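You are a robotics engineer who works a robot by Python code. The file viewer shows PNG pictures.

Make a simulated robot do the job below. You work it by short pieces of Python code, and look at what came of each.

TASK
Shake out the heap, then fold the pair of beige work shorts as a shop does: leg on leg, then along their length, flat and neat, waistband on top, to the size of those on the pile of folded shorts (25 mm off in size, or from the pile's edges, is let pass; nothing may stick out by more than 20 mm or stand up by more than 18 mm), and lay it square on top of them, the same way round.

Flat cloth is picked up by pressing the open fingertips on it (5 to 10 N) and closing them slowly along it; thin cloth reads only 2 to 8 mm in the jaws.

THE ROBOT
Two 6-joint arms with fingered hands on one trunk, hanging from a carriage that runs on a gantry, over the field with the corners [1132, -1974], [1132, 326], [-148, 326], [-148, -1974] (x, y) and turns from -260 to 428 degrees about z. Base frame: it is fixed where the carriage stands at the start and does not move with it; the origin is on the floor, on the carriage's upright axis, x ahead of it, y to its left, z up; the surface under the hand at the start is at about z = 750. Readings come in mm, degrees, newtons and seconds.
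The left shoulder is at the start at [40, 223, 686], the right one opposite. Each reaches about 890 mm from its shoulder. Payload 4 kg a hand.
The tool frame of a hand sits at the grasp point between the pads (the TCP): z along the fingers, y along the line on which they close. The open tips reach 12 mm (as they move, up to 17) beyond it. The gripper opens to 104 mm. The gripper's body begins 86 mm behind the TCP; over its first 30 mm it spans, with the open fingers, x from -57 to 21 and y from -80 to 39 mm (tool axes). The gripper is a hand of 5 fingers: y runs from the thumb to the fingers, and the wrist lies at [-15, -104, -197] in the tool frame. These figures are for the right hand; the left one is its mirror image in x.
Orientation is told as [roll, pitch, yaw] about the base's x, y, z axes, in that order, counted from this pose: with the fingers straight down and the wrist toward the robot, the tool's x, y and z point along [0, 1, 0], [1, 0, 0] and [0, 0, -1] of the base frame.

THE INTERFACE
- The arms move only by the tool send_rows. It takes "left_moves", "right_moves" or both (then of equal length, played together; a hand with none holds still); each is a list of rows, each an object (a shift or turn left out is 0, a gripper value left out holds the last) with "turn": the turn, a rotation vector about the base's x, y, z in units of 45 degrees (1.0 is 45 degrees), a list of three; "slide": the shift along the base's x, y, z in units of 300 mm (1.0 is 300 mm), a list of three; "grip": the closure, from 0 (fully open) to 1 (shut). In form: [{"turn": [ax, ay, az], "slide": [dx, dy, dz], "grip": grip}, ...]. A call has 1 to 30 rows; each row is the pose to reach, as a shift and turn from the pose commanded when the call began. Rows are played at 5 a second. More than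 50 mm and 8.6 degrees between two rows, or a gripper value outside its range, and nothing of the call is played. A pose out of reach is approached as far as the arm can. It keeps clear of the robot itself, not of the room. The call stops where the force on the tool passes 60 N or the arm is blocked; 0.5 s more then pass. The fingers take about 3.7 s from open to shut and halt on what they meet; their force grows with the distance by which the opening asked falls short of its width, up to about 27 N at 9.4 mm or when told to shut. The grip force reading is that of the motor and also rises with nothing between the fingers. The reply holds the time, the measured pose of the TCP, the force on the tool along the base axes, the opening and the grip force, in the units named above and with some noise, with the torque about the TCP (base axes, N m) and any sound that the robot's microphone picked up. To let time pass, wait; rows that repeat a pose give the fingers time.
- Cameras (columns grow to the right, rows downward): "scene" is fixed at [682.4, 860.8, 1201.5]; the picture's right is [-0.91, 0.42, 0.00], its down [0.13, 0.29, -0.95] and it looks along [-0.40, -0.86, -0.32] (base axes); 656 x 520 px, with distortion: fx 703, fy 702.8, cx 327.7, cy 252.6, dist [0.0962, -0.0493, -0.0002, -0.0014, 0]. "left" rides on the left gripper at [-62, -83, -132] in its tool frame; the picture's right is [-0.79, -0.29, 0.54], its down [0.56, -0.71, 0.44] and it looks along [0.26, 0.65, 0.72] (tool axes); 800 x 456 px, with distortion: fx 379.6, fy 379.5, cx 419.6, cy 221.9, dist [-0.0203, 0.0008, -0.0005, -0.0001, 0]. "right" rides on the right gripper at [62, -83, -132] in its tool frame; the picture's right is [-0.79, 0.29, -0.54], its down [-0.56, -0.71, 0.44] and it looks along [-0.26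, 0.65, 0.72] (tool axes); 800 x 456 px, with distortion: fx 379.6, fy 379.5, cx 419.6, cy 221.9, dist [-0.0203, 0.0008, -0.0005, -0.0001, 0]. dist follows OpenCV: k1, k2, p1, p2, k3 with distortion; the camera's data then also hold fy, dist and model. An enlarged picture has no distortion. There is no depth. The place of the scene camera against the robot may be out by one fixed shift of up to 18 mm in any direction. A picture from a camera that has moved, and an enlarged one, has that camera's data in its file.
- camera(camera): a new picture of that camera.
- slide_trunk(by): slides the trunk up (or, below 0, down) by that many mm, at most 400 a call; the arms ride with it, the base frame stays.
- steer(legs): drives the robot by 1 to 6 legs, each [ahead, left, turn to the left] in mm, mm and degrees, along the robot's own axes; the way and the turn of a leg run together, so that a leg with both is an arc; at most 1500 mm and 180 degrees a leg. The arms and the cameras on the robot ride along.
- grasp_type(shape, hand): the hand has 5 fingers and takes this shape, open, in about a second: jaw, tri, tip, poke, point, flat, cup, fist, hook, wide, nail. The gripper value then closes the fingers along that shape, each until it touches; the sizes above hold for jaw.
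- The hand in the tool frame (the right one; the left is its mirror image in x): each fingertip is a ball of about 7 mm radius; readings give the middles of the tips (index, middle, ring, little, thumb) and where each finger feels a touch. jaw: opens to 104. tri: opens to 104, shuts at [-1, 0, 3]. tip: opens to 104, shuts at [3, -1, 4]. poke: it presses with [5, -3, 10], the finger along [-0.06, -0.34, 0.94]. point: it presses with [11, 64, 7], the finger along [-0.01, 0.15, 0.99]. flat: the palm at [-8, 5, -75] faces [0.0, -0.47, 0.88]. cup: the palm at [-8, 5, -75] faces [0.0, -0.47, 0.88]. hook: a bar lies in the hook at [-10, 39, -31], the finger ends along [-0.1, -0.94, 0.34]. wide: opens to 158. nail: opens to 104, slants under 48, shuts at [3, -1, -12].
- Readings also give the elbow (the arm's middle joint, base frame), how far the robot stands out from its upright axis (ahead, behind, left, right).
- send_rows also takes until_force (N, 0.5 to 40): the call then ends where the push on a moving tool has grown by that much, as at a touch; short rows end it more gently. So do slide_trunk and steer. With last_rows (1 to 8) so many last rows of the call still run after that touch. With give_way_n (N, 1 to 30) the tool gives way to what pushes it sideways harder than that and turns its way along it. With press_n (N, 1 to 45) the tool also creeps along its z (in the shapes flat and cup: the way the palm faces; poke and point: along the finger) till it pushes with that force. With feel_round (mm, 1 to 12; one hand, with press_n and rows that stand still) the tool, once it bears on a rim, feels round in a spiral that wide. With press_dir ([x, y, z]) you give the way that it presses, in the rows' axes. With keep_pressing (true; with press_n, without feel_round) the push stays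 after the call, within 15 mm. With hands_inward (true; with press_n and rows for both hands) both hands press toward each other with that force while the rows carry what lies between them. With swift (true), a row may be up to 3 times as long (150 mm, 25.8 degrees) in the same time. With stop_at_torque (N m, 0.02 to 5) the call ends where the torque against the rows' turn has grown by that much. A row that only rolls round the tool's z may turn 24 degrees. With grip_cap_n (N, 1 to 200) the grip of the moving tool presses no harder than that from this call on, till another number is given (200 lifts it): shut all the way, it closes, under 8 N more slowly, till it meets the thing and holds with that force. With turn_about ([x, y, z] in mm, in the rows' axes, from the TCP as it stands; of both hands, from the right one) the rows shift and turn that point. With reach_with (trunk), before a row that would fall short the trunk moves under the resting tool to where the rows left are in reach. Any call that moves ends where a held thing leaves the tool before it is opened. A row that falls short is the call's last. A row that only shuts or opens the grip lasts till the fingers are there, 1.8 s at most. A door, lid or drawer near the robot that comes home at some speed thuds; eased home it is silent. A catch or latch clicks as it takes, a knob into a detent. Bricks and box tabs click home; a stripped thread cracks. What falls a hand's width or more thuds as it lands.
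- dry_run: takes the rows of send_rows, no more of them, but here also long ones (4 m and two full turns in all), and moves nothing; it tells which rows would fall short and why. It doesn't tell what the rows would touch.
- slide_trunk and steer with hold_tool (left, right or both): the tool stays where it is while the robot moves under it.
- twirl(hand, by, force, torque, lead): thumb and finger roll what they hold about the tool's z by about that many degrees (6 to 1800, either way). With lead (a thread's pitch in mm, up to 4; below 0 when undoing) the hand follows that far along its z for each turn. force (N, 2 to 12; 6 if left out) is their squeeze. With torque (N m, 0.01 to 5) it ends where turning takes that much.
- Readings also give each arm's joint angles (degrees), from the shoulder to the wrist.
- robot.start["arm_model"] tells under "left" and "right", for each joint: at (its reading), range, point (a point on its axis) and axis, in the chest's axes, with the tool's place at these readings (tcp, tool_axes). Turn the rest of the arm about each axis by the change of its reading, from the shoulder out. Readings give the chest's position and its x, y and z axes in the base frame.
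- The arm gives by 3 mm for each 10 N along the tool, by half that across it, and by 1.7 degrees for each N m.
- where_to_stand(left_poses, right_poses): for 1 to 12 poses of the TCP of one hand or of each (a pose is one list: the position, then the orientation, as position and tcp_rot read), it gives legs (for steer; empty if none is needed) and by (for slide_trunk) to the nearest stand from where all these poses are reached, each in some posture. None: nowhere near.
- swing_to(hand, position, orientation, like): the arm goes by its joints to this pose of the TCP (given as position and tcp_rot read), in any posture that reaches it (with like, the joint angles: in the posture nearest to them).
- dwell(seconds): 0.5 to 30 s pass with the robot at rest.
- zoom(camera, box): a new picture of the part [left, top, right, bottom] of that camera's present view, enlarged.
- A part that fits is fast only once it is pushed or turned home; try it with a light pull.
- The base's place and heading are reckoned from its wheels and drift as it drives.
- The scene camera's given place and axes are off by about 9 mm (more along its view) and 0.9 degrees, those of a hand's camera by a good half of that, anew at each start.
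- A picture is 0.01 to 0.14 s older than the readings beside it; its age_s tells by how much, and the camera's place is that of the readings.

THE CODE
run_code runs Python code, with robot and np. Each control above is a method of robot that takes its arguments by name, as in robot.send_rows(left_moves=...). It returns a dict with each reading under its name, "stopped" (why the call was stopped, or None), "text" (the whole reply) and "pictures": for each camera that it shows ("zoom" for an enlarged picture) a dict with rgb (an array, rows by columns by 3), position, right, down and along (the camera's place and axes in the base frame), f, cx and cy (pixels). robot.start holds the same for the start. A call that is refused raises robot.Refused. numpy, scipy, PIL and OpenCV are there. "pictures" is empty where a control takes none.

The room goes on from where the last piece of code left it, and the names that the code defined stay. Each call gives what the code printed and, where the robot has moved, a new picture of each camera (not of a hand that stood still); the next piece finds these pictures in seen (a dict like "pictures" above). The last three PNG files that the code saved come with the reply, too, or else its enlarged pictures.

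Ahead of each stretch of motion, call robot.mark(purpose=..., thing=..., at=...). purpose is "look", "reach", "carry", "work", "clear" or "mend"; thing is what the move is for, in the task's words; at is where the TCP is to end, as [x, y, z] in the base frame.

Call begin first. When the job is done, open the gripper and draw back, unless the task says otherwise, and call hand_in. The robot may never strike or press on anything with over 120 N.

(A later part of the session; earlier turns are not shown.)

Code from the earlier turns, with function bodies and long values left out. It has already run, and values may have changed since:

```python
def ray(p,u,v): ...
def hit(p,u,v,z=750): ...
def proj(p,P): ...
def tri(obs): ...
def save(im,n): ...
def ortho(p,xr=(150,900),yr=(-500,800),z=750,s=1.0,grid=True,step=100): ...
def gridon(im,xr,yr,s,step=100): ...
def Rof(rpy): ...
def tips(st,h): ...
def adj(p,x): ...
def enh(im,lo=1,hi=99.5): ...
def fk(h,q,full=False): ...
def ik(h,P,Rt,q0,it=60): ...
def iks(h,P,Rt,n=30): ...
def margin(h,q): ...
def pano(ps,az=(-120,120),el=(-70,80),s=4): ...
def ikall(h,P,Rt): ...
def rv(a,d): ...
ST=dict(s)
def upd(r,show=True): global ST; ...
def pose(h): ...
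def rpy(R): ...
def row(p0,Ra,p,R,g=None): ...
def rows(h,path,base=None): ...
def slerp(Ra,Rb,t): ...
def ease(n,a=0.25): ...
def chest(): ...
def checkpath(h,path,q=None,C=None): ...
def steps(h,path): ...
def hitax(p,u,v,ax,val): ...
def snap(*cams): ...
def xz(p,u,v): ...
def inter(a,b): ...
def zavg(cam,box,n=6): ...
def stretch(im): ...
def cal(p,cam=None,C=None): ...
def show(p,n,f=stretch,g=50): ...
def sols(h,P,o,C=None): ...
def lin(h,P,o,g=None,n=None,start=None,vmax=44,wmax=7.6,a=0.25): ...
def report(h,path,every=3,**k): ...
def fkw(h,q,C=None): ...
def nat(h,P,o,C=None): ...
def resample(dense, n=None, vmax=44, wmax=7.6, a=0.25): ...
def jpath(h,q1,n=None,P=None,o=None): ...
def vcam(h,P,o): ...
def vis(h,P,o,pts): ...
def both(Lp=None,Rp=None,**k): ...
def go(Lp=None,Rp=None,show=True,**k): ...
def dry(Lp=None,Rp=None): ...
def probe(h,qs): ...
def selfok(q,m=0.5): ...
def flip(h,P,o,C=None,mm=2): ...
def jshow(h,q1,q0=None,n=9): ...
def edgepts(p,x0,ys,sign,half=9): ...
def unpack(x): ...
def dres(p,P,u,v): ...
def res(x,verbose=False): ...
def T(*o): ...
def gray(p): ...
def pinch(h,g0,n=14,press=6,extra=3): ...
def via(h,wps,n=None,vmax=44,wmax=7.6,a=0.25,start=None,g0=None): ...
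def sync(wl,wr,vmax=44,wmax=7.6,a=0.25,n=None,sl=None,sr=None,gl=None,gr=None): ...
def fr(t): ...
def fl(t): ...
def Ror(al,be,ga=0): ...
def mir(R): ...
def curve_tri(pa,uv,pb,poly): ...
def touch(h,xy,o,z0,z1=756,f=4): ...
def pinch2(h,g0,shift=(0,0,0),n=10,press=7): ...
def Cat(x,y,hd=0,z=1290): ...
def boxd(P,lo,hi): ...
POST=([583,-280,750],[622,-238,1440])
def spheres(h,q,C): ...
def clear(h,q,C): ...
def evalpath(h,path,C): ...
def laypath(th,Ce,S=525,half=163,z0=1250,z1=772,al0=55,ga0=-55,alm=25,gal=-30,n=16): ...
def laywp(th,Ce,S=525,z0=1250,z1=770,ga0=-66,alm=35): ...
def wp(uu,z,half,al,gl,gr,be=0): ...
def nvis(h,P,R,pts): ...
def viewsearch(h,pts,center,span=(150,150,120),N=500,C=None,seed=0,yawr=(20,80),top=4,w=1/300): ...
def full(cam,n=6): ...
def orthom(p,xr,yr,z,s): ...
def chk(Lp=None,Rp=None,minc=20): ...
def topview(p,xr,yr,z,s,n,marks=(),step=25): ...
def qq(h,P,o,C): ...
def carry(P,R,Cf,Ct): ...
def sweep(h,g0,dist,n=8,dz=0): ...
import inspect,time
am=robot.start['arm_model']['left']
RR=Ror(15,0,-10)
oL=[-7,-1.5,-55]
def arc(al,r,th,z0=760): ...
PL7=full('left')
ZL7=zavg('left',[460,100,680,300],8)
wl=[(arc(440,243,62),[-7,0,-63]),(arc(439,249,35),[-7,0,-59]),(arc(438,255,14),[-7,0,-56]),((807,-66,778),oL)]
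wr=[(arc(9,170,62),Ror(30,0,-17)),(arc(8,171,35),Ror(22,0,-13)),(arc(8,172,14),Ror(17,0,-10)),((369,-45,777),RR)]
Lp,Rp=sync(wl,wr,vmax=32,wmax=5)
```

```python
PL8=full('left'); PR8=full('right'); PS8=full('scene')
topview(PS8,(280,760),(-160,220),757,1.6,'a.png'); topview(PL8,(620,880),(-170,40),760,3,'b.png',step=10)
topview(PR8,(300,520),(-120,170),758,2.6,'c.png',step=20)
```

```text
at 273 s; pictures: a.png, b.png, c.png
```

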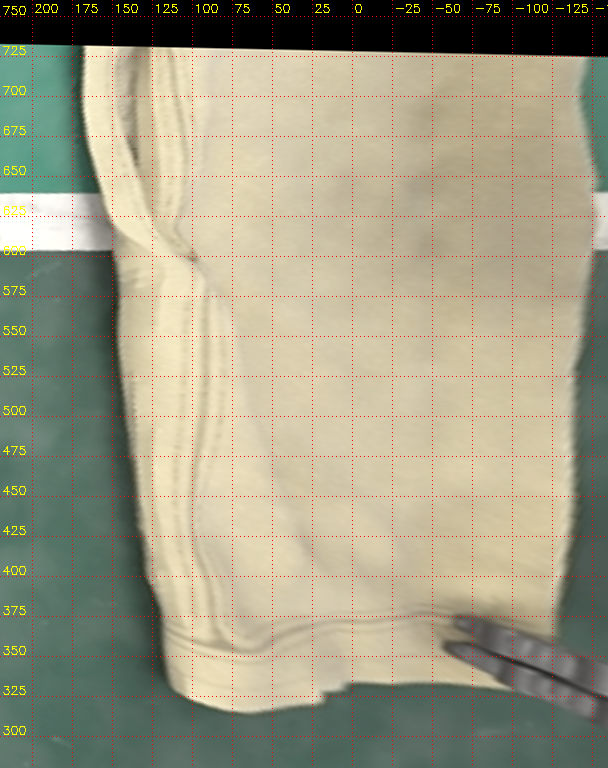

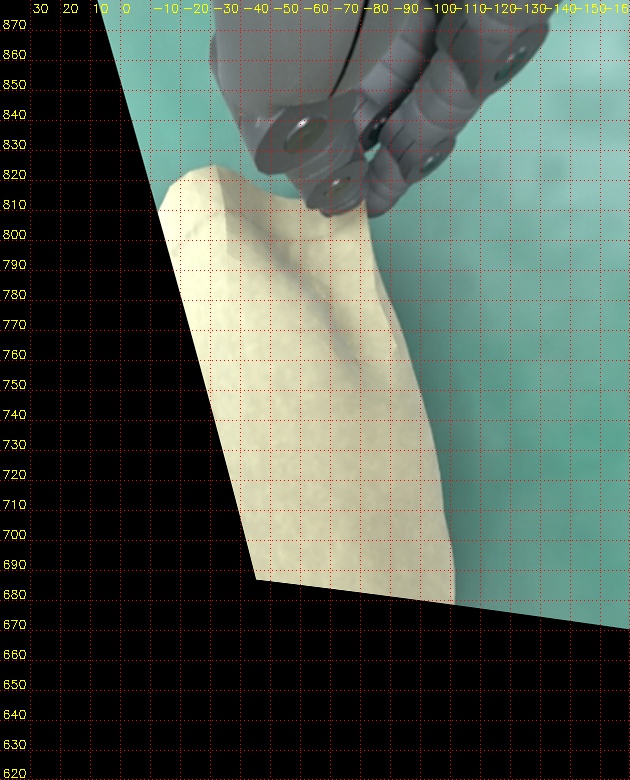

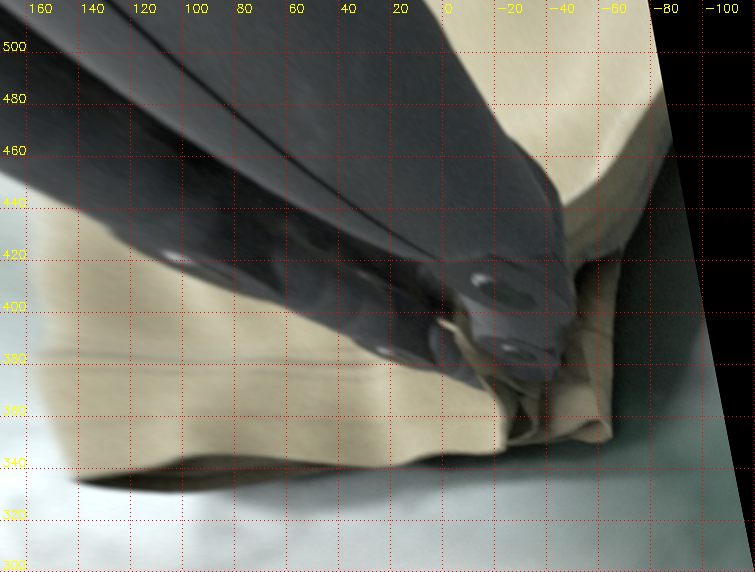

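```python
tyL=Rof(oL)[:,1]*[1,1,0]; tyR=np.array([0.174,0.985,0])
pl=np.array([815,-73,770.]); pr=np.array([370,-47,772.])
Lp=[((811,-70,774),Rof(oL),1),(pl,Rof(oL),1)]; Rp=[((369.5,-46,774),RR,1),(pr,RR,1)]
for t in np.linspace(0,1,8)[1:]:
    Lp.append((pl+tyL*18*t,Rof(oL),1-0.36*t)); Rp.append((pr-tyR*18*t+[0,0,1*t],Ror(15-12*t,0,-10),1-0.36*t))
Lp+=[Lp[-1]];Rp+=[Rp[-1]]
Lp=[(np.array(a,float),b,c) for a,b,c in Lp];Rp=[(np.array(a,float),b,c) for a,b,c in Rp]
if chk(Lp,Rp):
    robot.mark(purpose='clear',thing='corners of the beige shorts',at=Rp[-1][0].round(0).tolist())
    go(Lp,Rp); print(tips(ST,'left').round(0),tips(ST,'right').round(0))
    show(zavg('right',[240,100,600,420]),'a.png'); show(zavg('left',[320,160,680,440]),'b.png')
```

```text
left 10 rows; max err 0.0, min margin 6 end q [  39.   -6.    0.   35. -157.   44.  144.]
   clearance post/beam/shelf/bench [207. 178. 159.  46.]
right 10 rows; max err 0.0, min margin 20 end q [ -17.   21.    0.  104. -121.   95.   78.]
   clearance post/beam/shelf/bench [170. 362. 304.  52.]
every row is in reach
t 275.2 stopped: None
  left [825.6, -87.5, 770.0] [-7.1, -1.8, -55.0] F [0.2, 0.8, 0.4] open 36.9 gf 0.1 q [  39.   -6.    0.   35. -156.   43.  144.]
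  right [367.1, -65.1, 773.0] [-0.2, -3.3, 80.0] F [0.1, 0.3, 0.3] open 36.5 gf 0.0 q [ -17.   21.    0.  104. -121.   95.   78.]
  base [242.4, 197.6, -26.8] chest [241.0, 195.2, 1290.0]
  > left joints allow a turn about the tool's z of: [20.0, 0.0]
  > right joints allow a turn about the tool's z of: [90.0, -20.0]
[[ 833. -114.  768.]
 [ 848. -103.  766.]
 [ 847.  -60.  821.]
 [ 859.  -49.  825.]
 [ 811.  -66.  766.]] [[364. -38. 770.]
 [382. -43. 771.]
 [390. -80. 828.]
 [406. -85. 835.]
 [362. -92. 769.]]
at 275 s; pictures: scene, right, left, a.png, b.png
```

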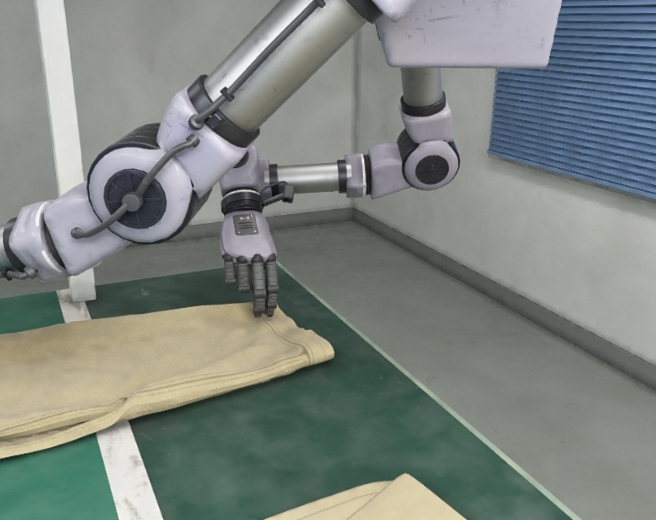

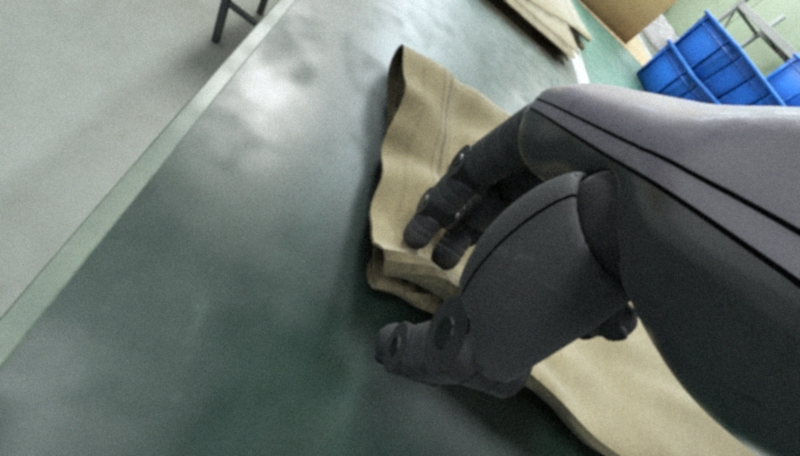

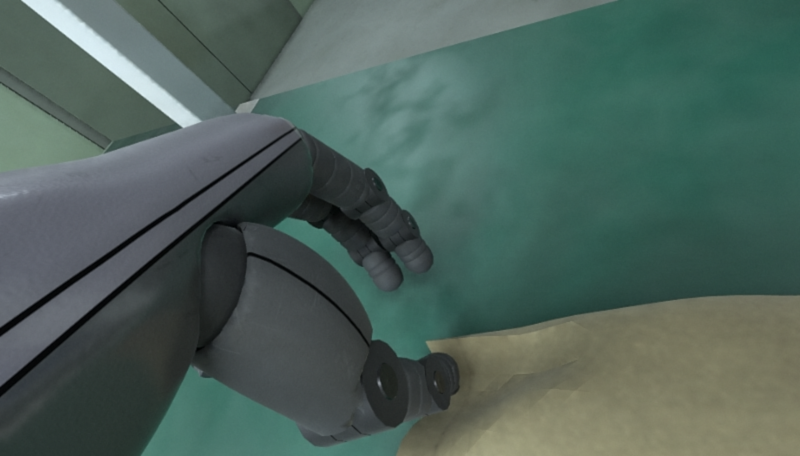

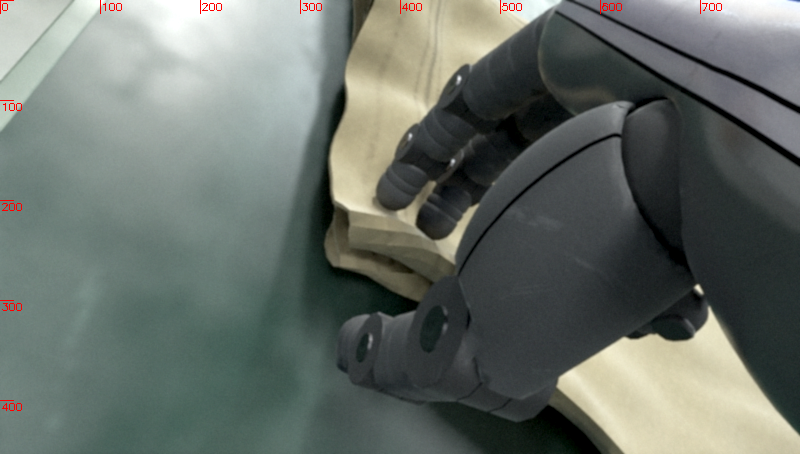

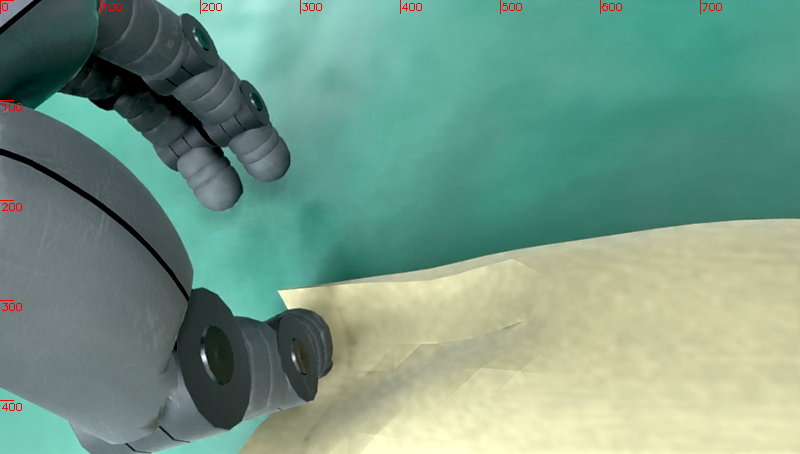

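```python
ax=np.radians(7); U=np.array([np.cos(ax),np.sin(ax),0]); V=np.array([-np.sin(ax),np.cos(ax),0])
B0=np.array([344,30,0.])
for cz in(1290,1230):
 for cx in(245,200):
  C=Cat(cx,30-(344-cx)*np.tan(ax),7,cz)
  for yw in(20,25,30,35):
    out=[]
    for a,z,pt in((20,765,0),(150,930,0),(270,1000,0),(420,930,-5),(515,780,-5),(515,780,-15)):
        P=B0+U*a-V*68+[0,0,z]; R=rv(V,pt)@Rof([0,0,7+yw])
        q=qq('right',P,R,C); out.append(None if q is None else q[0])
    print(cz,cx,yw,out)
```

```text
1290 245 20 [None, None, None, None, None, None]
1290 245 25 [None, None, None, None, None, [18, -5, 69, -163, 39, 144]]
1290 245 30 [None, None, None, None, [24, -4, 63, -162, 51, 143], [18, -4, 67, -158, 40, 136]]
1290 245 35 [[-60, -10, 123, -147, 40, 113], None, None, None, [25, -3, 61, -158, 52, 136], [19, -3, 66, -154, 42, 129]]
1290 200 20 [None, None, None, None, None, None]
1290 200 25 [None, None, None, None, None, [27, -4, 55, -160, 34, 142]]
1290 200 30 [None, None, None, None, [34, -3, 47, -159, 45, 140], [28, -4, 53, -155, 35, 133]]
1290 200 35 [[-52, -9, 124, -153, 46, 122], None, None, [22, -4, 96, -164, 82, 147], [36, -3, 44, -155, 45, 133], [29, -3, 51, -150, 37, 125]]
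1230 245 20 [None, None, None, None, None, None]
1230 245 25 [None, None, None, None, None, None]
1230 245 30 [None, None, None, None, None, [18, -4, 79, -162, 52, 142]]
1230 245 35 [None, None, None, None, [25, -3, 73, -161, 63, 141], [19, -3, 78, -158, 53, 136]]
1230 200 20 [None, None, None, None, None, None]
1230 200 25 [None, None, None, None, None, None]
1230 200 30 [None, None, None, None, [33, -3, 60, -163, 57, 145], [27, -4, 67, -161, 47, 140]]
1230 200 35 [None, None, None, None, [34, -3, 58, -159, 57, 139], [28, -3, 65, -157, 48, 134]]
at 275 s; pictures: none, as the robot has not moved
```

```python
def Rh(yw,rl,pt,ax=7):
    # right hand: yaw from axis, roll about closing line (fingers point inward), pitch about lateral (neg = fingers point ahead)
    return rv([0,0,1],ax)@rv([0,1,0],pt)@rv([0,0,1],yw)@rv([1,0,0],rl)@Rof([0,0,0])
def Lh(yw,rl,pt,ax=7):
    return rv([0,0,1],ax)@rv([0,1,0],pt)@rv([0,0,1],-yw)@rv([1,0,0],-rl)@Rof([0,0,0])
print(Rh(0,20,0,0)[:,2],Rh(0,0,-20,0)[:,2])
for cx in(240,):
  C=Cat(cx,30-(344-cx)*np.tan(ax),7,1290)
  for a,z in((20,765),(60,860),(150,940),(270,990),(420,930),(515,780)):
    print('a',a,z)
    for yw in(15,25,35):
      out=[]
      for rl,pt in((0,0),(10,0),(20,0),(30,0),(10,-15),(25,-15)):
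        P=B0+U*a-V*65+[0,0,z]
        q=qq('right',P,Rh(yw,rl,pt),C); out.append('   -   ' if q is None else str([q[0][i] for i in(1,2,3,4,5)]))
      print('  ',yw,*out)
```

```text
[ 0.   0.3 -0.9] [ 0.3  0.  -0.9]
a 20 765
   15    -    [-10, 122, -147, 34, 135] [-2, 119, -136, 37, 139] [3, 114, -121, 39, 137]    -    [-9, 108, -95, 32, 89]
   25    -    [-6, 122, -145, 41, 130] [1, 119, -134, 45, 135] [6, 114, -122, 48, 135]    -    [-3, 110, -104, 36, 97]
   35    -    [-3, 122, -142, 48, 125] [4, 119, -133, 53, 130] [8, 113, -123, 57, 133] [-10, 114, -115, 32, 83] [1, 112, -112, 42, 102]
a 60 860
   15    -       -    [1, 140, -149, 55, 161] [10, 134, -136, 51, 166]    -    [-2, 130, -121, 35, 126]
   25    -    [-7, 142, -155, 61, 144] [5, 138, -144, 61, 157] [13, 133, -131, 59, 161]    -    [5, 131, -125, 42, 131]
   35    -    [-2, 141, -151, 67, 141] [8, 136, -139, 68, 151] [14, 130, -127, 68, 155] [-6, 136, -137, 44, 114] [9, 132, -127, 50, 132]
a 150 940
   15    -       -       -    [14, 142, -140, 76, -170]    -       -   
   25    -       -       -       -       -    [13, 143, -139, 63, 167]
   35    -       -    [9, 140, -139, 92, 169]    -       -    [14, 141, -134, 71, 161]
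a 270 990
   15    -       -       -    [10, 130, -139, 92, -165]    -       -   
   25    -    [-5, 136, -161, 107, 168]    -       -    [-6, 141, -161, 88, 159]    -   
   35    -    [-1, 131, -152, 108, 164]    -       -    [-1, 138, -153, 92, 155] [10, 129, -134, 87, 167]
a 420 930
   15    -       -       -       -       -    [3, 104, -146, 67, 170]
   25    -    [-2, 101, -160, 88, 164] [2, 95, -147, 86, 168] [5, 89, -136, 83, 170] [-3, 108, -159, 73, 157] [4, 99, -140, 71, 160]
   35    -    [0, 96, -153, 90, 155] [3, 90, -142, 89, 159] [5, 82, -132, 88, 160] [-1, 104, -152, 76, 148] [5, 94, -136, 77, 151]
a 515 780
   15    -    [-3, 59, -162, 53, 162] [0, 52, -148, 52, 158] [2, 43, -133, 51, 151] [-3, 66, -156, 37, 153] [0, 54, -129, 39, 139]
   25    -    [-1, 53, -154, 55, 149] [1, 43, -141, 55, 145] [2, 30, -127, 55, 137] [-2, 61, -148, 41, 138] [1, 48, -126, 45, 128]
   35 [-3, 56, -159, 56, 138] [-1, 46, -147, 57, 136] [1, 32, -136, 57, 131]    -    [-1, 57, -142, 46, 126] [2, 41, -124, 51, 119]
at 275 s; pictures: none, as the robot has not moved
```

```python
def Rh(yw,rl,pt,ax=7,own=0):
    return rv([0,0,1],ax)@rv([0,1,0],pt)@rv([0,0,1],yw)@rv([0,1,0],own)@rv([1,0,0],rl)@Rof([0,0,0])
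def Lh(yw,rl,pt,ax=7,own=0):
    return rv([0,0,1],ax)@rv([0,1,0],pt)@rv([0,0,1],-yw)@rv([0,1,0],own)@rv([1,0,0],-rl)@Rof([0,0,0])
ARC=[(20,765,(25,9,0),-16),(70,825,(31,11,0),-14),(140,890,(36,12,0),-12),(220,935,(39,12,0),-12),(310,945,(37,10,0),-10),(400,915,(33,9,0),-7),(470,850,(29,8,0),-4),(505,800,(27,7,0),-2),(515,778,(27,7,0),0)]
def foldpaths(B0,wl_=68,wr_=68,arcw=ARC):
    wl=[(B0+U*a+V*wl_+[0,0,z],Lh(*o,own=w)) for a,z,o,w in arcw]; wr=[(B0+U*a-V*wr_+[0,0,z],Rh(*o,own=w)) for a,z,o,w in arcw]
    return wl,wr
wl,wr=foldpaths(B0)
Lp,Rp=sync(wl[1:],wr[1:],vmax=36,sl=wl[0],sr=wr[0]); print(len(Lp))
for C_ in((205,13,7),(190,11,7),(220,15,7),(205,30,7),(205,20,10),(205,40,5)):
    C=Cat(*C_)
    print(C_,evalpath('left',[wl[0]]+Lp,C),evalpath('right',[wr[0]]+Rp,C),qq('right',wr[0][0],Rh(25,9,0,own=-7),C),qq('left',wl[0][0],Lh(25,9,0,own=-7),C))
```

```text
22
(205, 13, 7) ([337.0, 250.0, 267.0, 45.0], 9, 38) ([-16.0, 249.0, 225.0, 45.0], 9, 38) ([-54, -5, 118, -135, 35, 122], 218) ([-54, -5, 118, -135, 35, 122], 368)
(190, 11, 7) ([337.0, 250.0, 269.0, 45.0], 10, 28) ([-16.0, 249.0, 236.0, 45.0], 10, 28) ([-52, -4, 118, -138, 37, 126], 218) ([-52, -4, 118, -138, 37, 126], 368)
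(220, 15, 7) ([337.0, 250.0, 256.0, 45.0], 7, 46) ([-15.0, 248.0, 215.0, 45.0], 7, 46) ([-57, -6, 118, -132, 34, 117], 218) ([-57, -6, 118, -132, 34, 117], 368)
(205, 30, 7) None ([-15.0, 249.0, 225.0, 45.0], 9, 40) ([-54, 0, 118, -133, 34, 125], 218) ([-55, -10, 118, -136, 36, 117], 368)
(205, 20, 10) ([337.0, 250.0, 269.0, 45.0], 7, 31) ([-16.0, 249.0, 217.0, 45.0], 8, 44) ([-56, -2, 118, -134, 32, 125], 218) ([-54, -8, 118, -136, 39, 118], 368)
(205, 40, 5) None ([-16.0, 249.0, 231.0, 45.0], 10, 37) ([-53, 2, 118, -133, 35, 125], 218) None
at 275 s; pictures: none, as the robot has not moved
```

```python
import itertools
def best_or(h,P,C,own,mc=40,pts=(0,)):
    F=Rh if h=='right' else Lh
    for yw,rl,pt in sorted(itertools.product((15,22,29,36,44,52),(0,6,12,20),pts),key=lambda x:abs(x[0]-15)+1.2*x[1]+abs(x[2])):
        q=flip(h,P,F(yw,rl,pt,own=own),C,mm=4)
        if q is not None and clear(h,q,C)[0]>mc: return (yw,rl,pt,round(clear(h,q,C)[0]))
t0=time.time()
for C_ in((220,20,15),(220,0,18),(235,15,15),(220,40,13),(220,-10,22)):
    C=Cat(*C_); print(C_)
    for h,s in(('left',1),('right',-1)):
        print('  ',h,[best_or(h,B0+U*a+V*68*s+[0,0,z],C,w) for a,z,o,w in (ARC[0],ARC[3],ARC[5],ARC[8])])
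    if time.time()-t0>100:break
```

```text
(220, 20, 15)
   left [(36, 0, 0, 366), (15, 20, 0, 358), (15, 20, 0, 365), (36, 0, 0, 383)]
   right [(36, 6, 0, 217), None, None, None]
(220, 0, 18)
   left [(29, 0, 0, 368), (15, 20, 0, 358), (15, 20, 0, 365), (15, 12, 0, 381)]
   right [(36, 6, 0, 204), None, None, None]
(235, 15, 15)
   left [(36, 0, 0, 366), (15, 20, 0, 358), (15, 20, 0, 365), (29, 6, 0, 386)]
   right [(36, 12, 0, 201), None, None, None]
(220, 40, 13)
   left [(29, 12, 0, 376), (22, 20, 0, 355), (15, 20, 0, 365), (29, 6, 0, 386)]
   right [(15, 20, 0, 208), None, None, (29, 0, 0, 43)]
(220, -10, 22)
   left [(29, 0, 0, 368), (22, 20, 0, 355), (22, 20, 0, 378), None]
   right [(36, 12, 0, 190), None, None, None]
at 275 s; pictures: none, as the robot has not moved
```

```python
print(POST)
for C_ in((205,13,7),(220,20,15)):
  C=Cat(*C_)
  for a,z,o,w in ARC[2:]:
    for oo in (o,(45,15,0)):
        q=flip('right',B0+U*a-V*68+[0,0,z],Rh(*oo,own=w),C,mm=0)
        if q is None: print(C_,a,oo,None); continue
        S=spheres('right',q,C); d=boxd(S[:,:3],*POST)-S[:,3]; i=d.argmin()
        print(C_,a,oo,q.round(0),i,len(S),S[i].round(0),round(d[i]))
```

```text
([583, -280, 750], [622, -238, 1440])
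(205, 13, 7) 140 (36, 12, 0) [ -28.    9.    0.  132. -138.   66.  150.] 15 40 [ 445. -206. 1019.   66.] 75
(205, 13, 7) 140 (45, 15, 0) [ -23.   12.    0.  127. -128.   72.  144.] 15 40 [ 477. -215. 1011.   66.] 42
(205, 13, 7) 220 (39, 12, 0) [  -8.    9.    0.  127. -136.   80.  156.] 15 40 [ 540. -198. 1068.   66.] -7
(205, 13, 7) 220 (45, 15, 0) [  -5.   10.    0.  122. -129.   83.  152.] 15 40 [ 564. -205. 1060.   66.] -28
(205, 13, 7) 310 (37, 10, 0) [   7.    4.    0.  115. -143.   84.  155.] 15 40 [ 622. -179. 1087.   66.] -7
(205, 13, 7) 310 (45, 15, 0) [  11.    7.    0.  107. -132.   87.  150.] 13 40 [ 583. -201. 1046.   50.] -13
(205, 13, 7) 400 (33, 9, 0) [  18.    1.    0.   95. -149.   79.  153.] 12 40 [ 553. -176. 1018.   50.] 19
(205, 13, 7) 400 (45, 15, 0) [  23.    4.    0.   84. -136.   83.  143.] 12 40 [ 589. -191. 1018.   50.] -3
(205, 13, 7) 470 (29, 8, 0) [  27.   -1.    0.   71. -154.   65.  149.] 12 40 [ 605. -158. 1002.   50.] 30
(205, 13, 7) 470 (45, 15, 0) [  35.    2.    0.   53. -138.   71.  131.] 11 40 [ 572. -182. 1017.   50.] 7
(205, 13, 7) 505 (27, 7, 0) [  34.   -1.    0.   51. -154.   54.  146.] 11 40 [ 562. -158. 1007.   50.] 33
(205, 13, 7) 505 (45, 15, 0) [  50.    1.    0.   17. -133.   56.  116.] 5 40 [ 553. -176. 1091.   68.] 1
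(205, 13, 7) 515 (27, 7, 0) [  39.   -2.    0.   38. -154.   48.  143.] 11 40 [ 582. -154. 1017.   50.] 34
(205, 13, 7) 515 (45, 15, 0) None
(220, 20, 15) 140 (36, 12, 0) [ -37.   24.    0.  137. -138.   51.  165.] 15 40 [ 459. -205. 1030.   66.] 62
(220, 20, 15) 140 (45, 15, 0) [ -33.   27.    0.  132. -125.   55.  155.] 15 40 [ 487. -214. 1017.   66.] 33
(220, 20, 15) 220 (39, 12, 0) [ -17.   27.    0.  133. -132.   66.  171.] 15 40 [ 552. -195. 1079.   66.] -13
(220, 20, 15) 220 (45, 15, 0) [ -14.   28.    0.  128. -122.   67.  164.] 15 40 [ 574. -203. 1068.   66.] -30
(220, 20, 15) 310 (37, 10, 0) [  -0.   21.    0.  122. -135.   76.  169.] 13 40 [ 569. -206. 1064.   50.] -15
(220, 20, 15) 310 (45, 15, 0) [   3.   23.    0.  114. -123.   77.  161.] 13 40 [ 596. -217. 1054.   50.] -29
(220, 20, 15) 400 (33, 9, 0) [  11.   14.    0.  104. -142.   76.  163.] 12 40 [ 570. -200. 1020.   50.] -10
(220, 20, 15) 400 (45, 15, 0) [  16.   17.    0.   93. -127.   79.  151.] 12 40 [ 602. -212. 1017.   50.] -24
(220, 20, 15) 470 (29, 8, 0) [  19.   10.    0.   83. -148.   66.  158.] 11 40 [ 541. -190.  987.   50.] 14
(220, 20, 15) 470 (45, 15, 0) [  26.   12.    0.   67. -131.   72.  138.] 11 40 [ 580. -198.  998.   50.] -10
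(220, 20, 15) 505 (27, 7, 0) [  25.    8.    0.   66. -150.   58.  153.] 11 40 [ 568. -172.  986.   50.] 18
(220, 20, 15) 505 (45, 15, 0) [  34.   10.    0.   45. -131.   64.  128.] 5 40 [ 540. -188. 1026.   68.] -2
(220, 20, 15) 515 (27, 7, 0) [  28.    7.    0.   57. -150.   55.  151.] 11 40 [ 583. -164.  988.   50.] 24
(220, 20, 15) 515 (45, 15, 0) [  39.    9.    0.   33. -131.   60.  123.] 5 40 [ 560. -177. 1045.   68.] -2
at 275 s; pictures: none, as the robot has not moved
```

```python
t0=time.time(); q=flip('right',B0+U*220-V*60+[0,0,935],Rh(39,12,0),Cat(205,13,7)); print(time.time()-t0)
print(am['range'])
```

```text
0.0016205310821533203
[[-66.0, 170.0], [-23.0, 147.0], [0.0, 0.0], [2.0, 144.0], [-164.0, 164.0], [-115.0, 115.0], [-172.0, 172.0]]
at 275 s; pictures: none, as the robot has not moved
```

```python
def scan(h,P,C,yws,rls,pts,mm=4):
    F=Rh if h=='right' else Lh; out=[]
    for o in itertools.product(yws,rls,pts):
        q=flip(h,P,F(*o),C,mm=mm)
        if q is not None: out.append((round(clear(h,q,C)[0]),o))
    return out
WP=[(20,765),(140,890),(220,935),(310,945),(400,915),(470,850),(515,778)]
for C_ in((215,25,3),(225,45,-3),(235,70,-8),(240,95,-13)):
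    C=Cat(*C_); print(C_)
    r=[];l=[]
    for a,z in WP:
        s=scan('right',B0+U*a-V*60+[0,0,z],C,range(0,46,5),(0,5,10,15),(0,-10,-20,-30) if 100<a<500 else(-5,-12))
        r.append(max(s) if s else None)
        s=scan('left',B0+U*a+V*70+[0,0,z],C,range(20,71,5),(0,5,10,15),(0,-10,-20) if 100<a<500 else(-5,-12))
        l.append(min(s,key=lambda x:x[1][0]+x[1][1])[1] if s else None)
    print('  R',r); print('  L',l)
```

```text
(215, 25, 3)
  R [(252, (45, 0, -12)), (177, (25, 15, -30)), (102, (20, 15, -30)), (43, (15, 15, -30)), (54, (45, 0, -10)), (73, (25, 0, -30)), (65, (30, 0, -12))]
  L [(20, 10, -5), (20, 10, -20), (20, 15, -20), (25, 10, -10), (20, 15, -20), (20, 10, 0), (20, 10, -5)]
(225, 45, -3)
  R [(252, (45, 0, -12)), (186, (40, 5, -30)), (108, (20, 15, -30)), (28, (35, 10, -30)), (56, (45, 5, 0)), (70, (40, 0, -20)), (75, (30, 0, -12))]
  L [(25, 15, -5), (20, 15, -20), (40, 5, 0), (30, 10, -20), (25, 10, -20), (20, 10, -20), (20, 10, -5)]
(235, 70, -8)
  R [(252, (45, 0, -12)), (196, (40, 0, -30)), (122, (15, 15, -30)), (32, (25, 15, -30)), (61, (45, 5, 0)), (76, (45, 0, -10)), (90, (25, 0, -12))]
  L [(40, 15, -5), (30, 15, -20), (50, 5, 0), (20, 15, 0), (35, 5, -10), (25, 10, -20), (20, 10, -12)]
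(240, 95, -13)
  R [(252, (45, 0, -12)), (201, (35, 0, -30)), (135, (10, 15, -30)), (26, (30, 15, -30)), (60, (40, 10, 0)), (76, (45, 5, -10)), (99, (25, 0, -12))]
  L [(60, 15, -5), (55, 15, 0), (55, 10, 0), (20, 15, 0), (20, 15, 0), (35, 0, 0), (25, 10, -12)]
at 275 s; pictures: none, as the robot has not moved
```

```python
C=Cat(215,25,3)
WP=[(20,765,0),(70,825,0),(140,885,5),(210,915,12),(270,922,16),(330,915,16),(400,890,12),(460,845,5),(500,800,0),(515,778,0)]
def dp(h,C,lat,o0,o1,mc=48):
    F=Rh if h=='right' else Lh; layers=[]
    for i,(a,z,b) in enumerate(WP):
        P=B0+U*a+V*(lat+b)+[0,0,z]; L=[]
        for o in itertools.product(range(15,51,5),(0,4,8,12,16),(0,-6,-12,-18,-24,-30)):
            q=flip(h,P,F(*o),C,mm=5)
            if q is None: continue
            c=clear(h,q,C)[0]; cost=0.5*max(0,mc-c)**2
            if i==0: cost+=3*np.sum((np.array(o)-o0)**2)
            if i==len(WP)-1: cost+=3*np.sum((np.array(o)-o1)**2)
            L.append((np.array(o),cost,c))
        layers.append(L)
    acc=np.array([x[1] for x in layers[0]]);back=[]
    for La,Lb in zip(layers,layers[1:]):
        D=((np.array([x[0] for x in Lb])[:,None]-np.array([x[0] for x in La])[None])**2).sum(2)+acc[None]
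        back.append(D.argmin(1));acc=D.min(1)+np.array([x[1] for x in Lb])
    i=acc.argmin();res=[layers[-1][i]]
    for L,b in zip(layers[-2::-1],back[::-1]): i=b[i];res.append(L[i])
    return [(tuple(int(v) for v in x[0]),round(x[2])) for x in res[::-1]]
print(dp('right',C,-62,(22,8,-15),(25,4,-6))); print(dp('left',C,70,(25,10,-15),(25,6,-6)))
```

```text
[((20, 12, -12), 224), ((20, 12, -12), 198), ((20, 16, -12), 131), ((20, 16, -12), 72), ((20, 16, -18), 46), ((25, 12, -18), 35), ((25, 12, -12), 47), ((25, 12, -12), 46), ((25, 8, -6), 51), ((25, 8, -6), 47)]
[((30, 12, -12), 367), ((30, 12, -12), 351), ((30, 16, -12), 346), ((30, 12, -12), 349), ((25, 8, -12), 359), ((25, 8, -6), 358), ((25, 8, -6), 361), ((25, 8, -6), 367), ((25, 8, -6), 375), ((25, 8, -6), 381)]
at 275 s; pictures: none, as the robot has not moved
```

```python
Cn=Cat(215,25,3)
PLr,RLr=carry((352,108,880),Lh(34,12,-12),Cn,chest()); print(PLr,rpy(RLr))
wl=[((826,-88,790),oL,0.6),((790,-50,860),[-7,0,-58],0.52),((660,70,905),[-10,0,-64],0.5)]
wr=[((365,-76,773),Ror(3,0,-10),0.6),((360,-74,815),Ror(4,-3,-15),0.52),((350,-55,865),Ror(5,-8,-25),0.5)]
Lp,Rp=sync(wl,wr,vmax=38,gl=0.64,gr=0.64)
if chk(Lp,Rp):
    robot.mark(purpose='reach',thing='waistband of the beige shorts',at=[350,-55,865])
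    go(Lp,Rp)
    PL9=full('left'); PR9=full('right'); PS9=full('scene')
    topview(PL9,(300,860),(-160,220),759,1.5,'a.png'); topview(PR9,(300,860),(-160,220),759,1.5,'b.png')
```

```text
[401.2 198.  880. ] [ -5.2  -9.9 -57.8]
left 10 rows; max err 0.0, min margin 2 end q [   6.    3.    0.  113. -149.   91.  155.]
   clearance post/beam/shelf/bench [208. 178. 159.  59.]
right 10 rows; max err 0.0, min margin 18 end q [ -31.   39.    0.  126. -108.   71.   99.]
   clearance post/beam/shelf/bench [170. 362. 304.  53.]
every row is in reach
t 277.6 stopped: None
  left [660.1, 70.1, 904.9] [-9.9, 0.1, -64.0] F [0.0, 0.7, 0.4] open 51.3 gf 0.0 q [   6.    3.    0.  113. -149.   91.  155.]
  right [350.2, -54.7, 865.2] [-7.9, -4.7, 65.7] F [0.2, 0.1, 0.0] open 50.5 gf 0.1 q [ -30.   38.    0.  126. -109.   71.   99.]
  base [242.4, 197.6, -26.8] chest [241.0, 195.2, 1290.0]
  > left joints allow a turn about the tool's z of: [70.0, -10.0]
  > right joints allow a turn about the tool's z of: [50.0, -40.0]
at 278 s; pictures: scene, right, left, a.png, b.png
```

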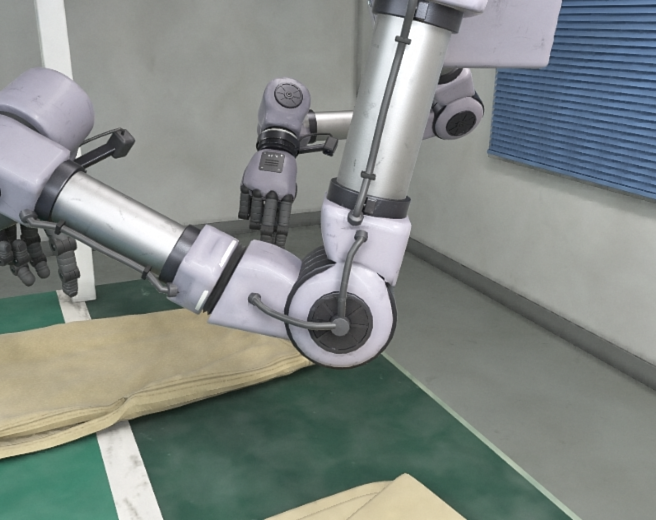

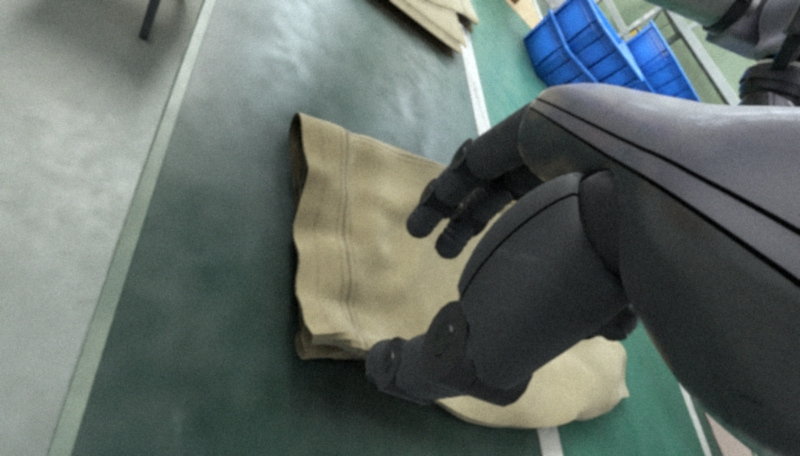

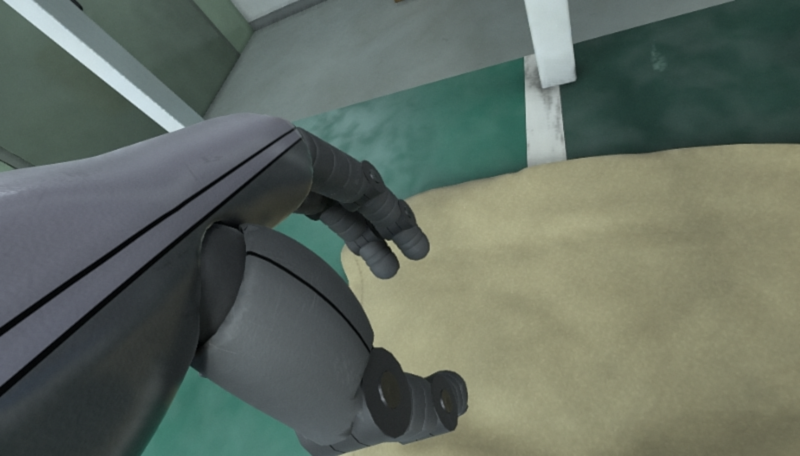

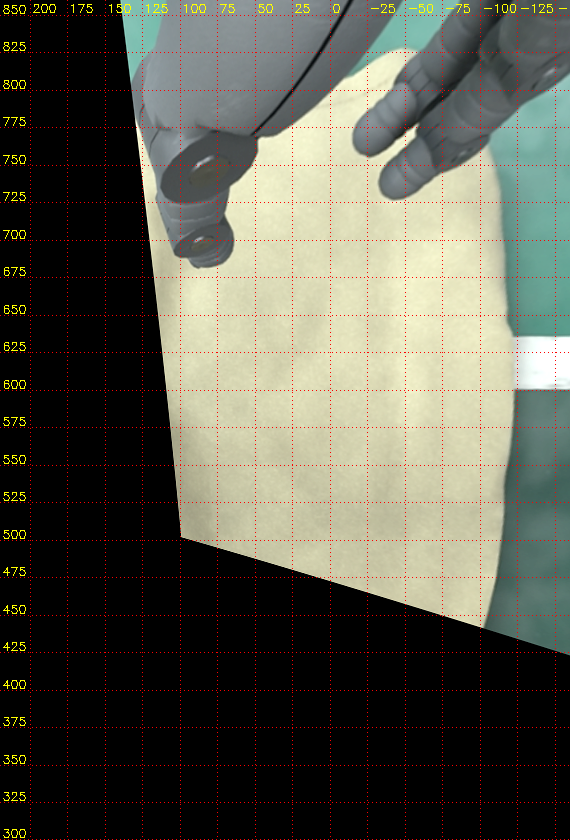

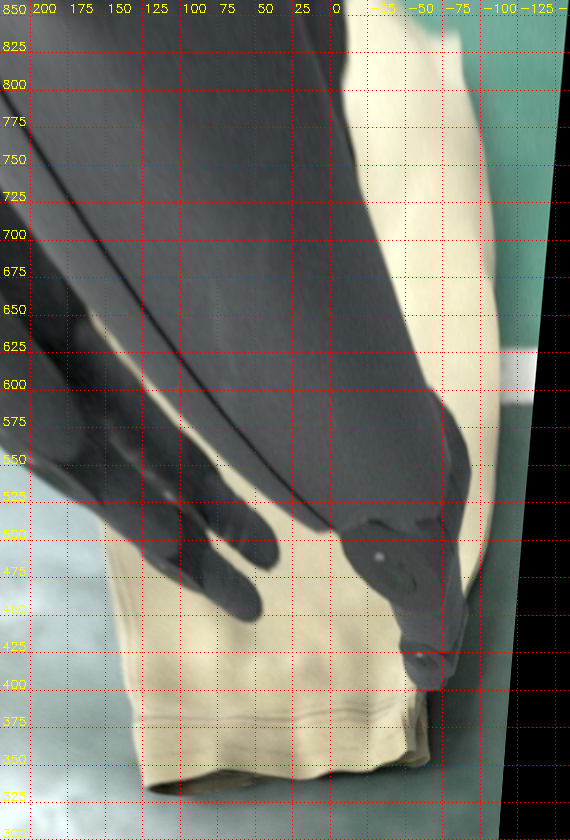

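```python
pts=np.array([(598,135,770),(598,150,755),(700,165,757),(785,168,757),(450,135,760)])
for P in((600,150,900),(560,190,895),(520,200,890),(470,205,885),(402,198,880)):
    print(P,vis('left',P,[-8,-5,-60],pts),qq('left',P,[-8,-5,-60],chest()))
```

```text
(600, 150, 900) [(512, 359, 'ok'), (516, 388, 'ok'), (388, 392, 'X'), (310, 384, 'X'), (793, 385, 'ok')] ([-14, 19, 129, -140, 75, 164], 339)
(560, 190, 895) [(464, 302, 'ok'), (468, 327, 'ok'), (360, 338, 'X'), (293, 337, 'X'), (690, 309, 'ok')] ([-24, 30, 135, -136, 65, 170], 379)
(520, 200, 890) [(420, 288, 'ok'), (424, 312, 'ok'), (327, 324, 'X'), (267, 324, 'X'), (617, 292, 'ok')] ([-33, 30, 139, -140, 61, 170], 390)
(470, 205, 885) [(371, 281, 'ok'), (375, 304, 'X'), (289, 316, 'X'), (236, 316, 'X'), (540, 283, 'ok')] ([-43, 24, 143, -144, 58, 164], 401)
(402, 198, 880) [(310, 287, 'X'), (314, 308, 'X'), (240, 318, 'X'), (195, 318, 'X'), (452, 290, 'ok')] None
at 278 s; pictures: none, as the robot has not moved
```

```python
Lp=via('left',[((610,140,900),[-9,-4,-62]),((550,192,892),[-8,-6,-62])],vmax=38)
if chk(Lp,None):
    robot.mark(purpose='reach',thing='waistband of the beige shorts',at=[550,192,892])
    go(Lp,None)
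    ZL10=zavg('left',[380,230,640,400],8); ZS10=zavg('scene',[40,360,220,460],8)
    show(ZL10,'a.png'); show(ZS10,'b.png')
```

```text
left 6 rows; max err 0.0, min margin 5 end q [ -27.   31.    0.  135. -135.   63.  167.]
   clearance post/beam/shelf/bench [275. 178. 159. 132.]
every row is in reach
t 279.3 stopped: None
  left [550.4, 192.1, 892.2] [-7.9, -5.8, -61.8] F [0.2, 0.7, 0.5] open 51.5 gf 0.1 q [ -27.   30.    0.  135. -135.   63.  167.]
  right [350.2, -54.6, 865.1] [-7.9, -4.7, 65.7] F [0.2, 0.2, 0.1] open 50.5 gf 0.0 q [ -30.   38.    0.  126. -109.   71.   99.]
  base [242.4, 197.6, -26.8] chest [241.1, 195.2, 1290.0]
  > left joints allow a turn about the tool's z of: [80.0, 0.0]
at 279 s; pictures: scene, left, a.png, b.png
```

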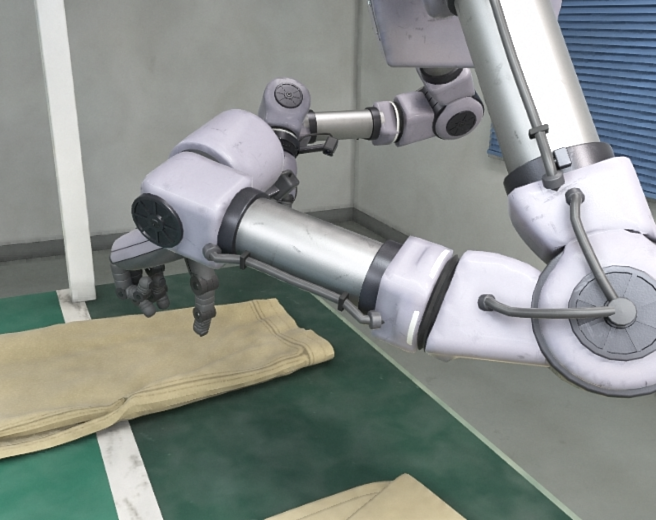

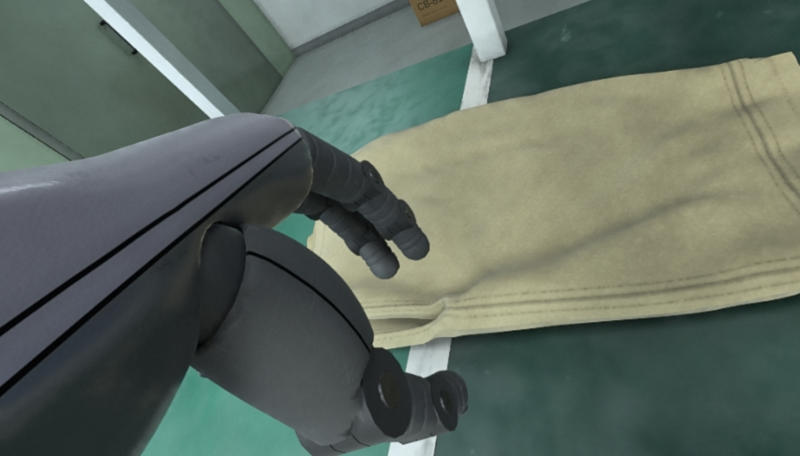

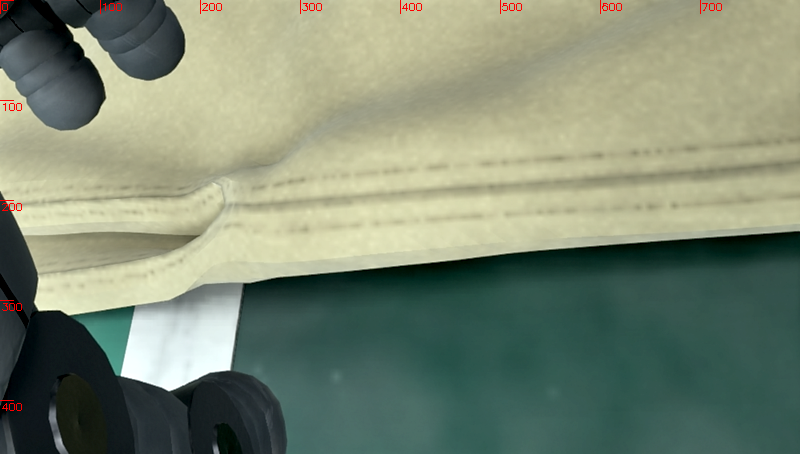

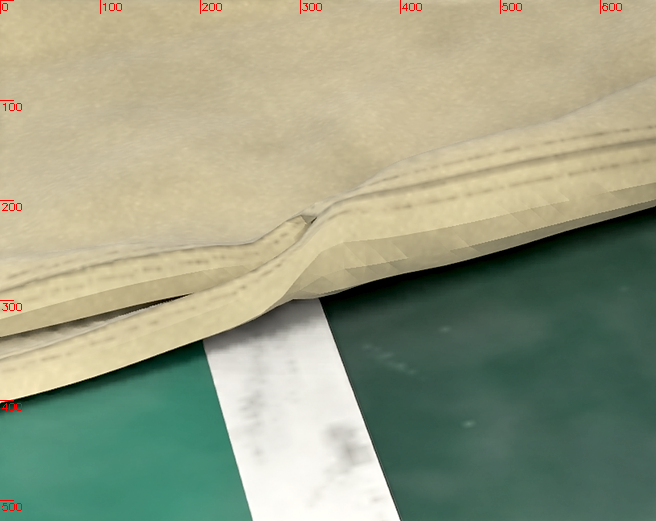

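```python
print(T((ZL10,222,183),(ZS10,312,215)),T((ZL10,228,204),(ZS10,320,222)))
print([hit(cal(ZL10),u,v,760).round(0).tolist() for u,v in[(240,283),(500,256),(790,232),(50,312)]])
for uv in[(400,197),(600,180),(780,164)]:
    print(curve_tri(ZL10,uv,ZS10,[(330,205),(400,183),(500,160),(650,135)]))
PL10=full('left'); topview(PL10,(300,860),(-160,220),759,1.5,'a.png')
```

```text
([601.0, 130.0, 773.0], [0.8, 0.8]) ([599.0, 136.0, 773.0], [0.1, 0.1])
[[598.0, 155.0, 760.0], [525.0, 146.0, 760.0], [459.0, 139.0, 760.0], [662.0, 166.0, 760.0]]
([544.0, 140.0, 784.0], 0.1)
([497.0, 134.0, 779.0], 0.1)
([473.0, 119.0, 766.0], 15.2)
at 279 s; pictures: a.png
```

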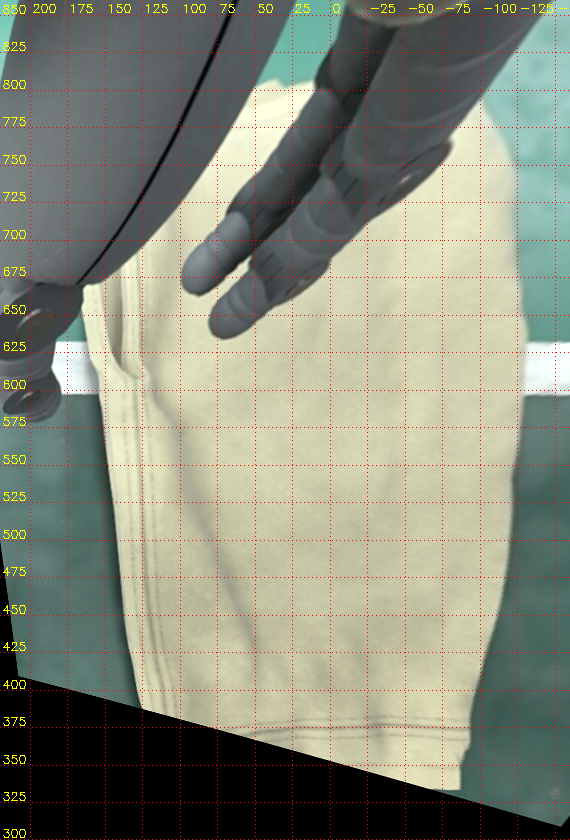

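```python
o3=[-4,0,-76]
Lp=via('left',[((580,145,830),[-5,-2,-72]),((591,133,790),o3),((591,137,772),o3),((590,160,771),o3),((588,182,770),o3)],vmax=26)
# slow the stroke itself
Lp=via('left',[((580,145,830),[-5,-2,-72]),((591,133,785),o3),((591,134,772),o3)],vmax=30)+[(np.array([591-3*t,134+48*t,771.5-1.5*t]),Rof(o3)) for t in np.linspace(0,1,7)[1:]]
if chk(Lp,None):
    robot.mark(purpose='work',thing='centre fold of the beige shorts',at=[588,182,770])
    go(Lp,None); print(tips(ST,'left').round(0))
    show(zavg('scene',[0,300,360,480],6),'b.png')
```

```text
left 12 rows; max err 0.0, min margin 10 end q [ -19.   16.    0.  109. -135.   66.  131.]
   clearance post/beam/shelf/bench [306. 177. 159.  47.]
every row is in reach
t 282.2 stopped: None
  left [587.3, 181.5, 770.2] [-4.1, -0.1, -76.1] F [0.0, 0.3, 0.7] open 51.7 gf 0.1 q [ -18.   16.    0.  109. -135.   66.  131.]
  right [350.0, -54.8, 865.1] [-7.9, -4.7, 65.7] F [0.1, 0.2, 0.1] open 50.5 gf 0.2 q [ -30.   38.    0.  126. -109.   71.   99.]
  base [242.4, 197.6, -26.8] chest [241.0, 195.1, 1290.0]
  > left joints allow a turn about the tool's z of: [80.0, -30.0]
[[587. 147. 766.]
 [605. 150. 765.]
 [614. 197. 823.]
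 [630. 203. 828.]
 [579. 215. 767.]]
at 282 s; pictures: scene, left, b.png
```

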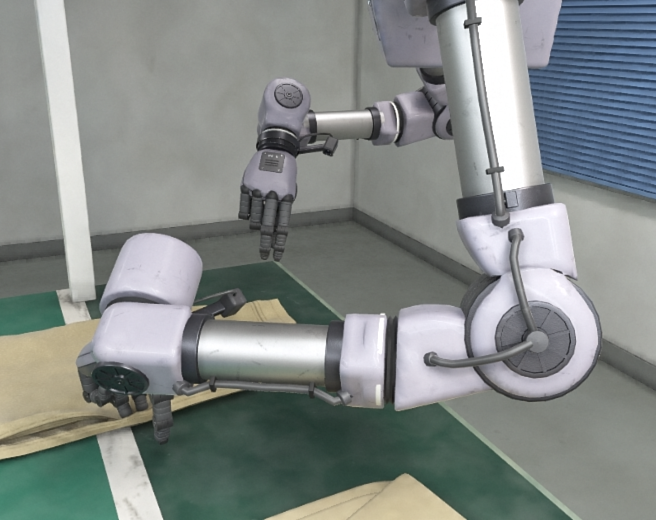

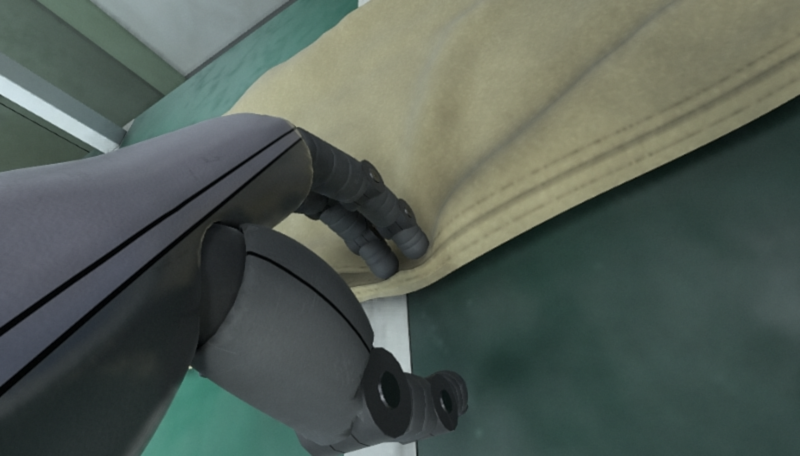

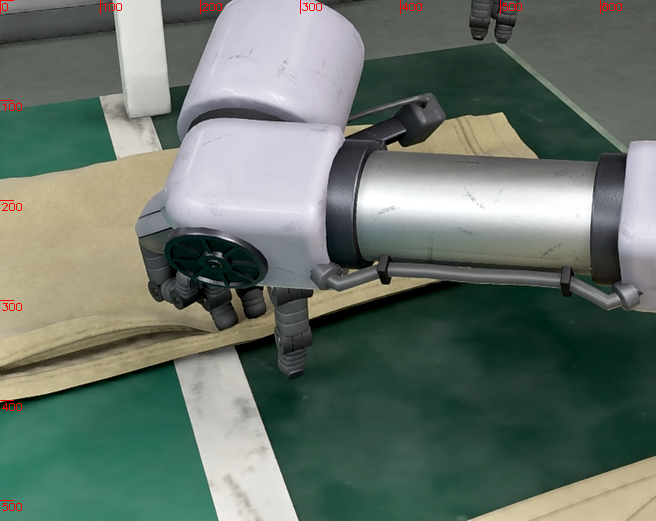

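```python
PS11=full('scene'); PR11=full('right')
a=ortho(cal(PR9),(420,860),(-140,-40),z=759,s=2,grid=False); b=ortho(cal(PR11),(420,860),(-140,-40),z=759,s=2,grid=False)
save(np.hstack([gridon(stretch(a),(420,860),(-140,-40),2,20),gridon(stretch(b),(420,860),(-140,-40),2,20)]),'a.png')
topview(full('left'),(440,700),(60,220),760,3,'b.png',step=10)
```

```text
at 282 s; pictures: a.png, b.png
```

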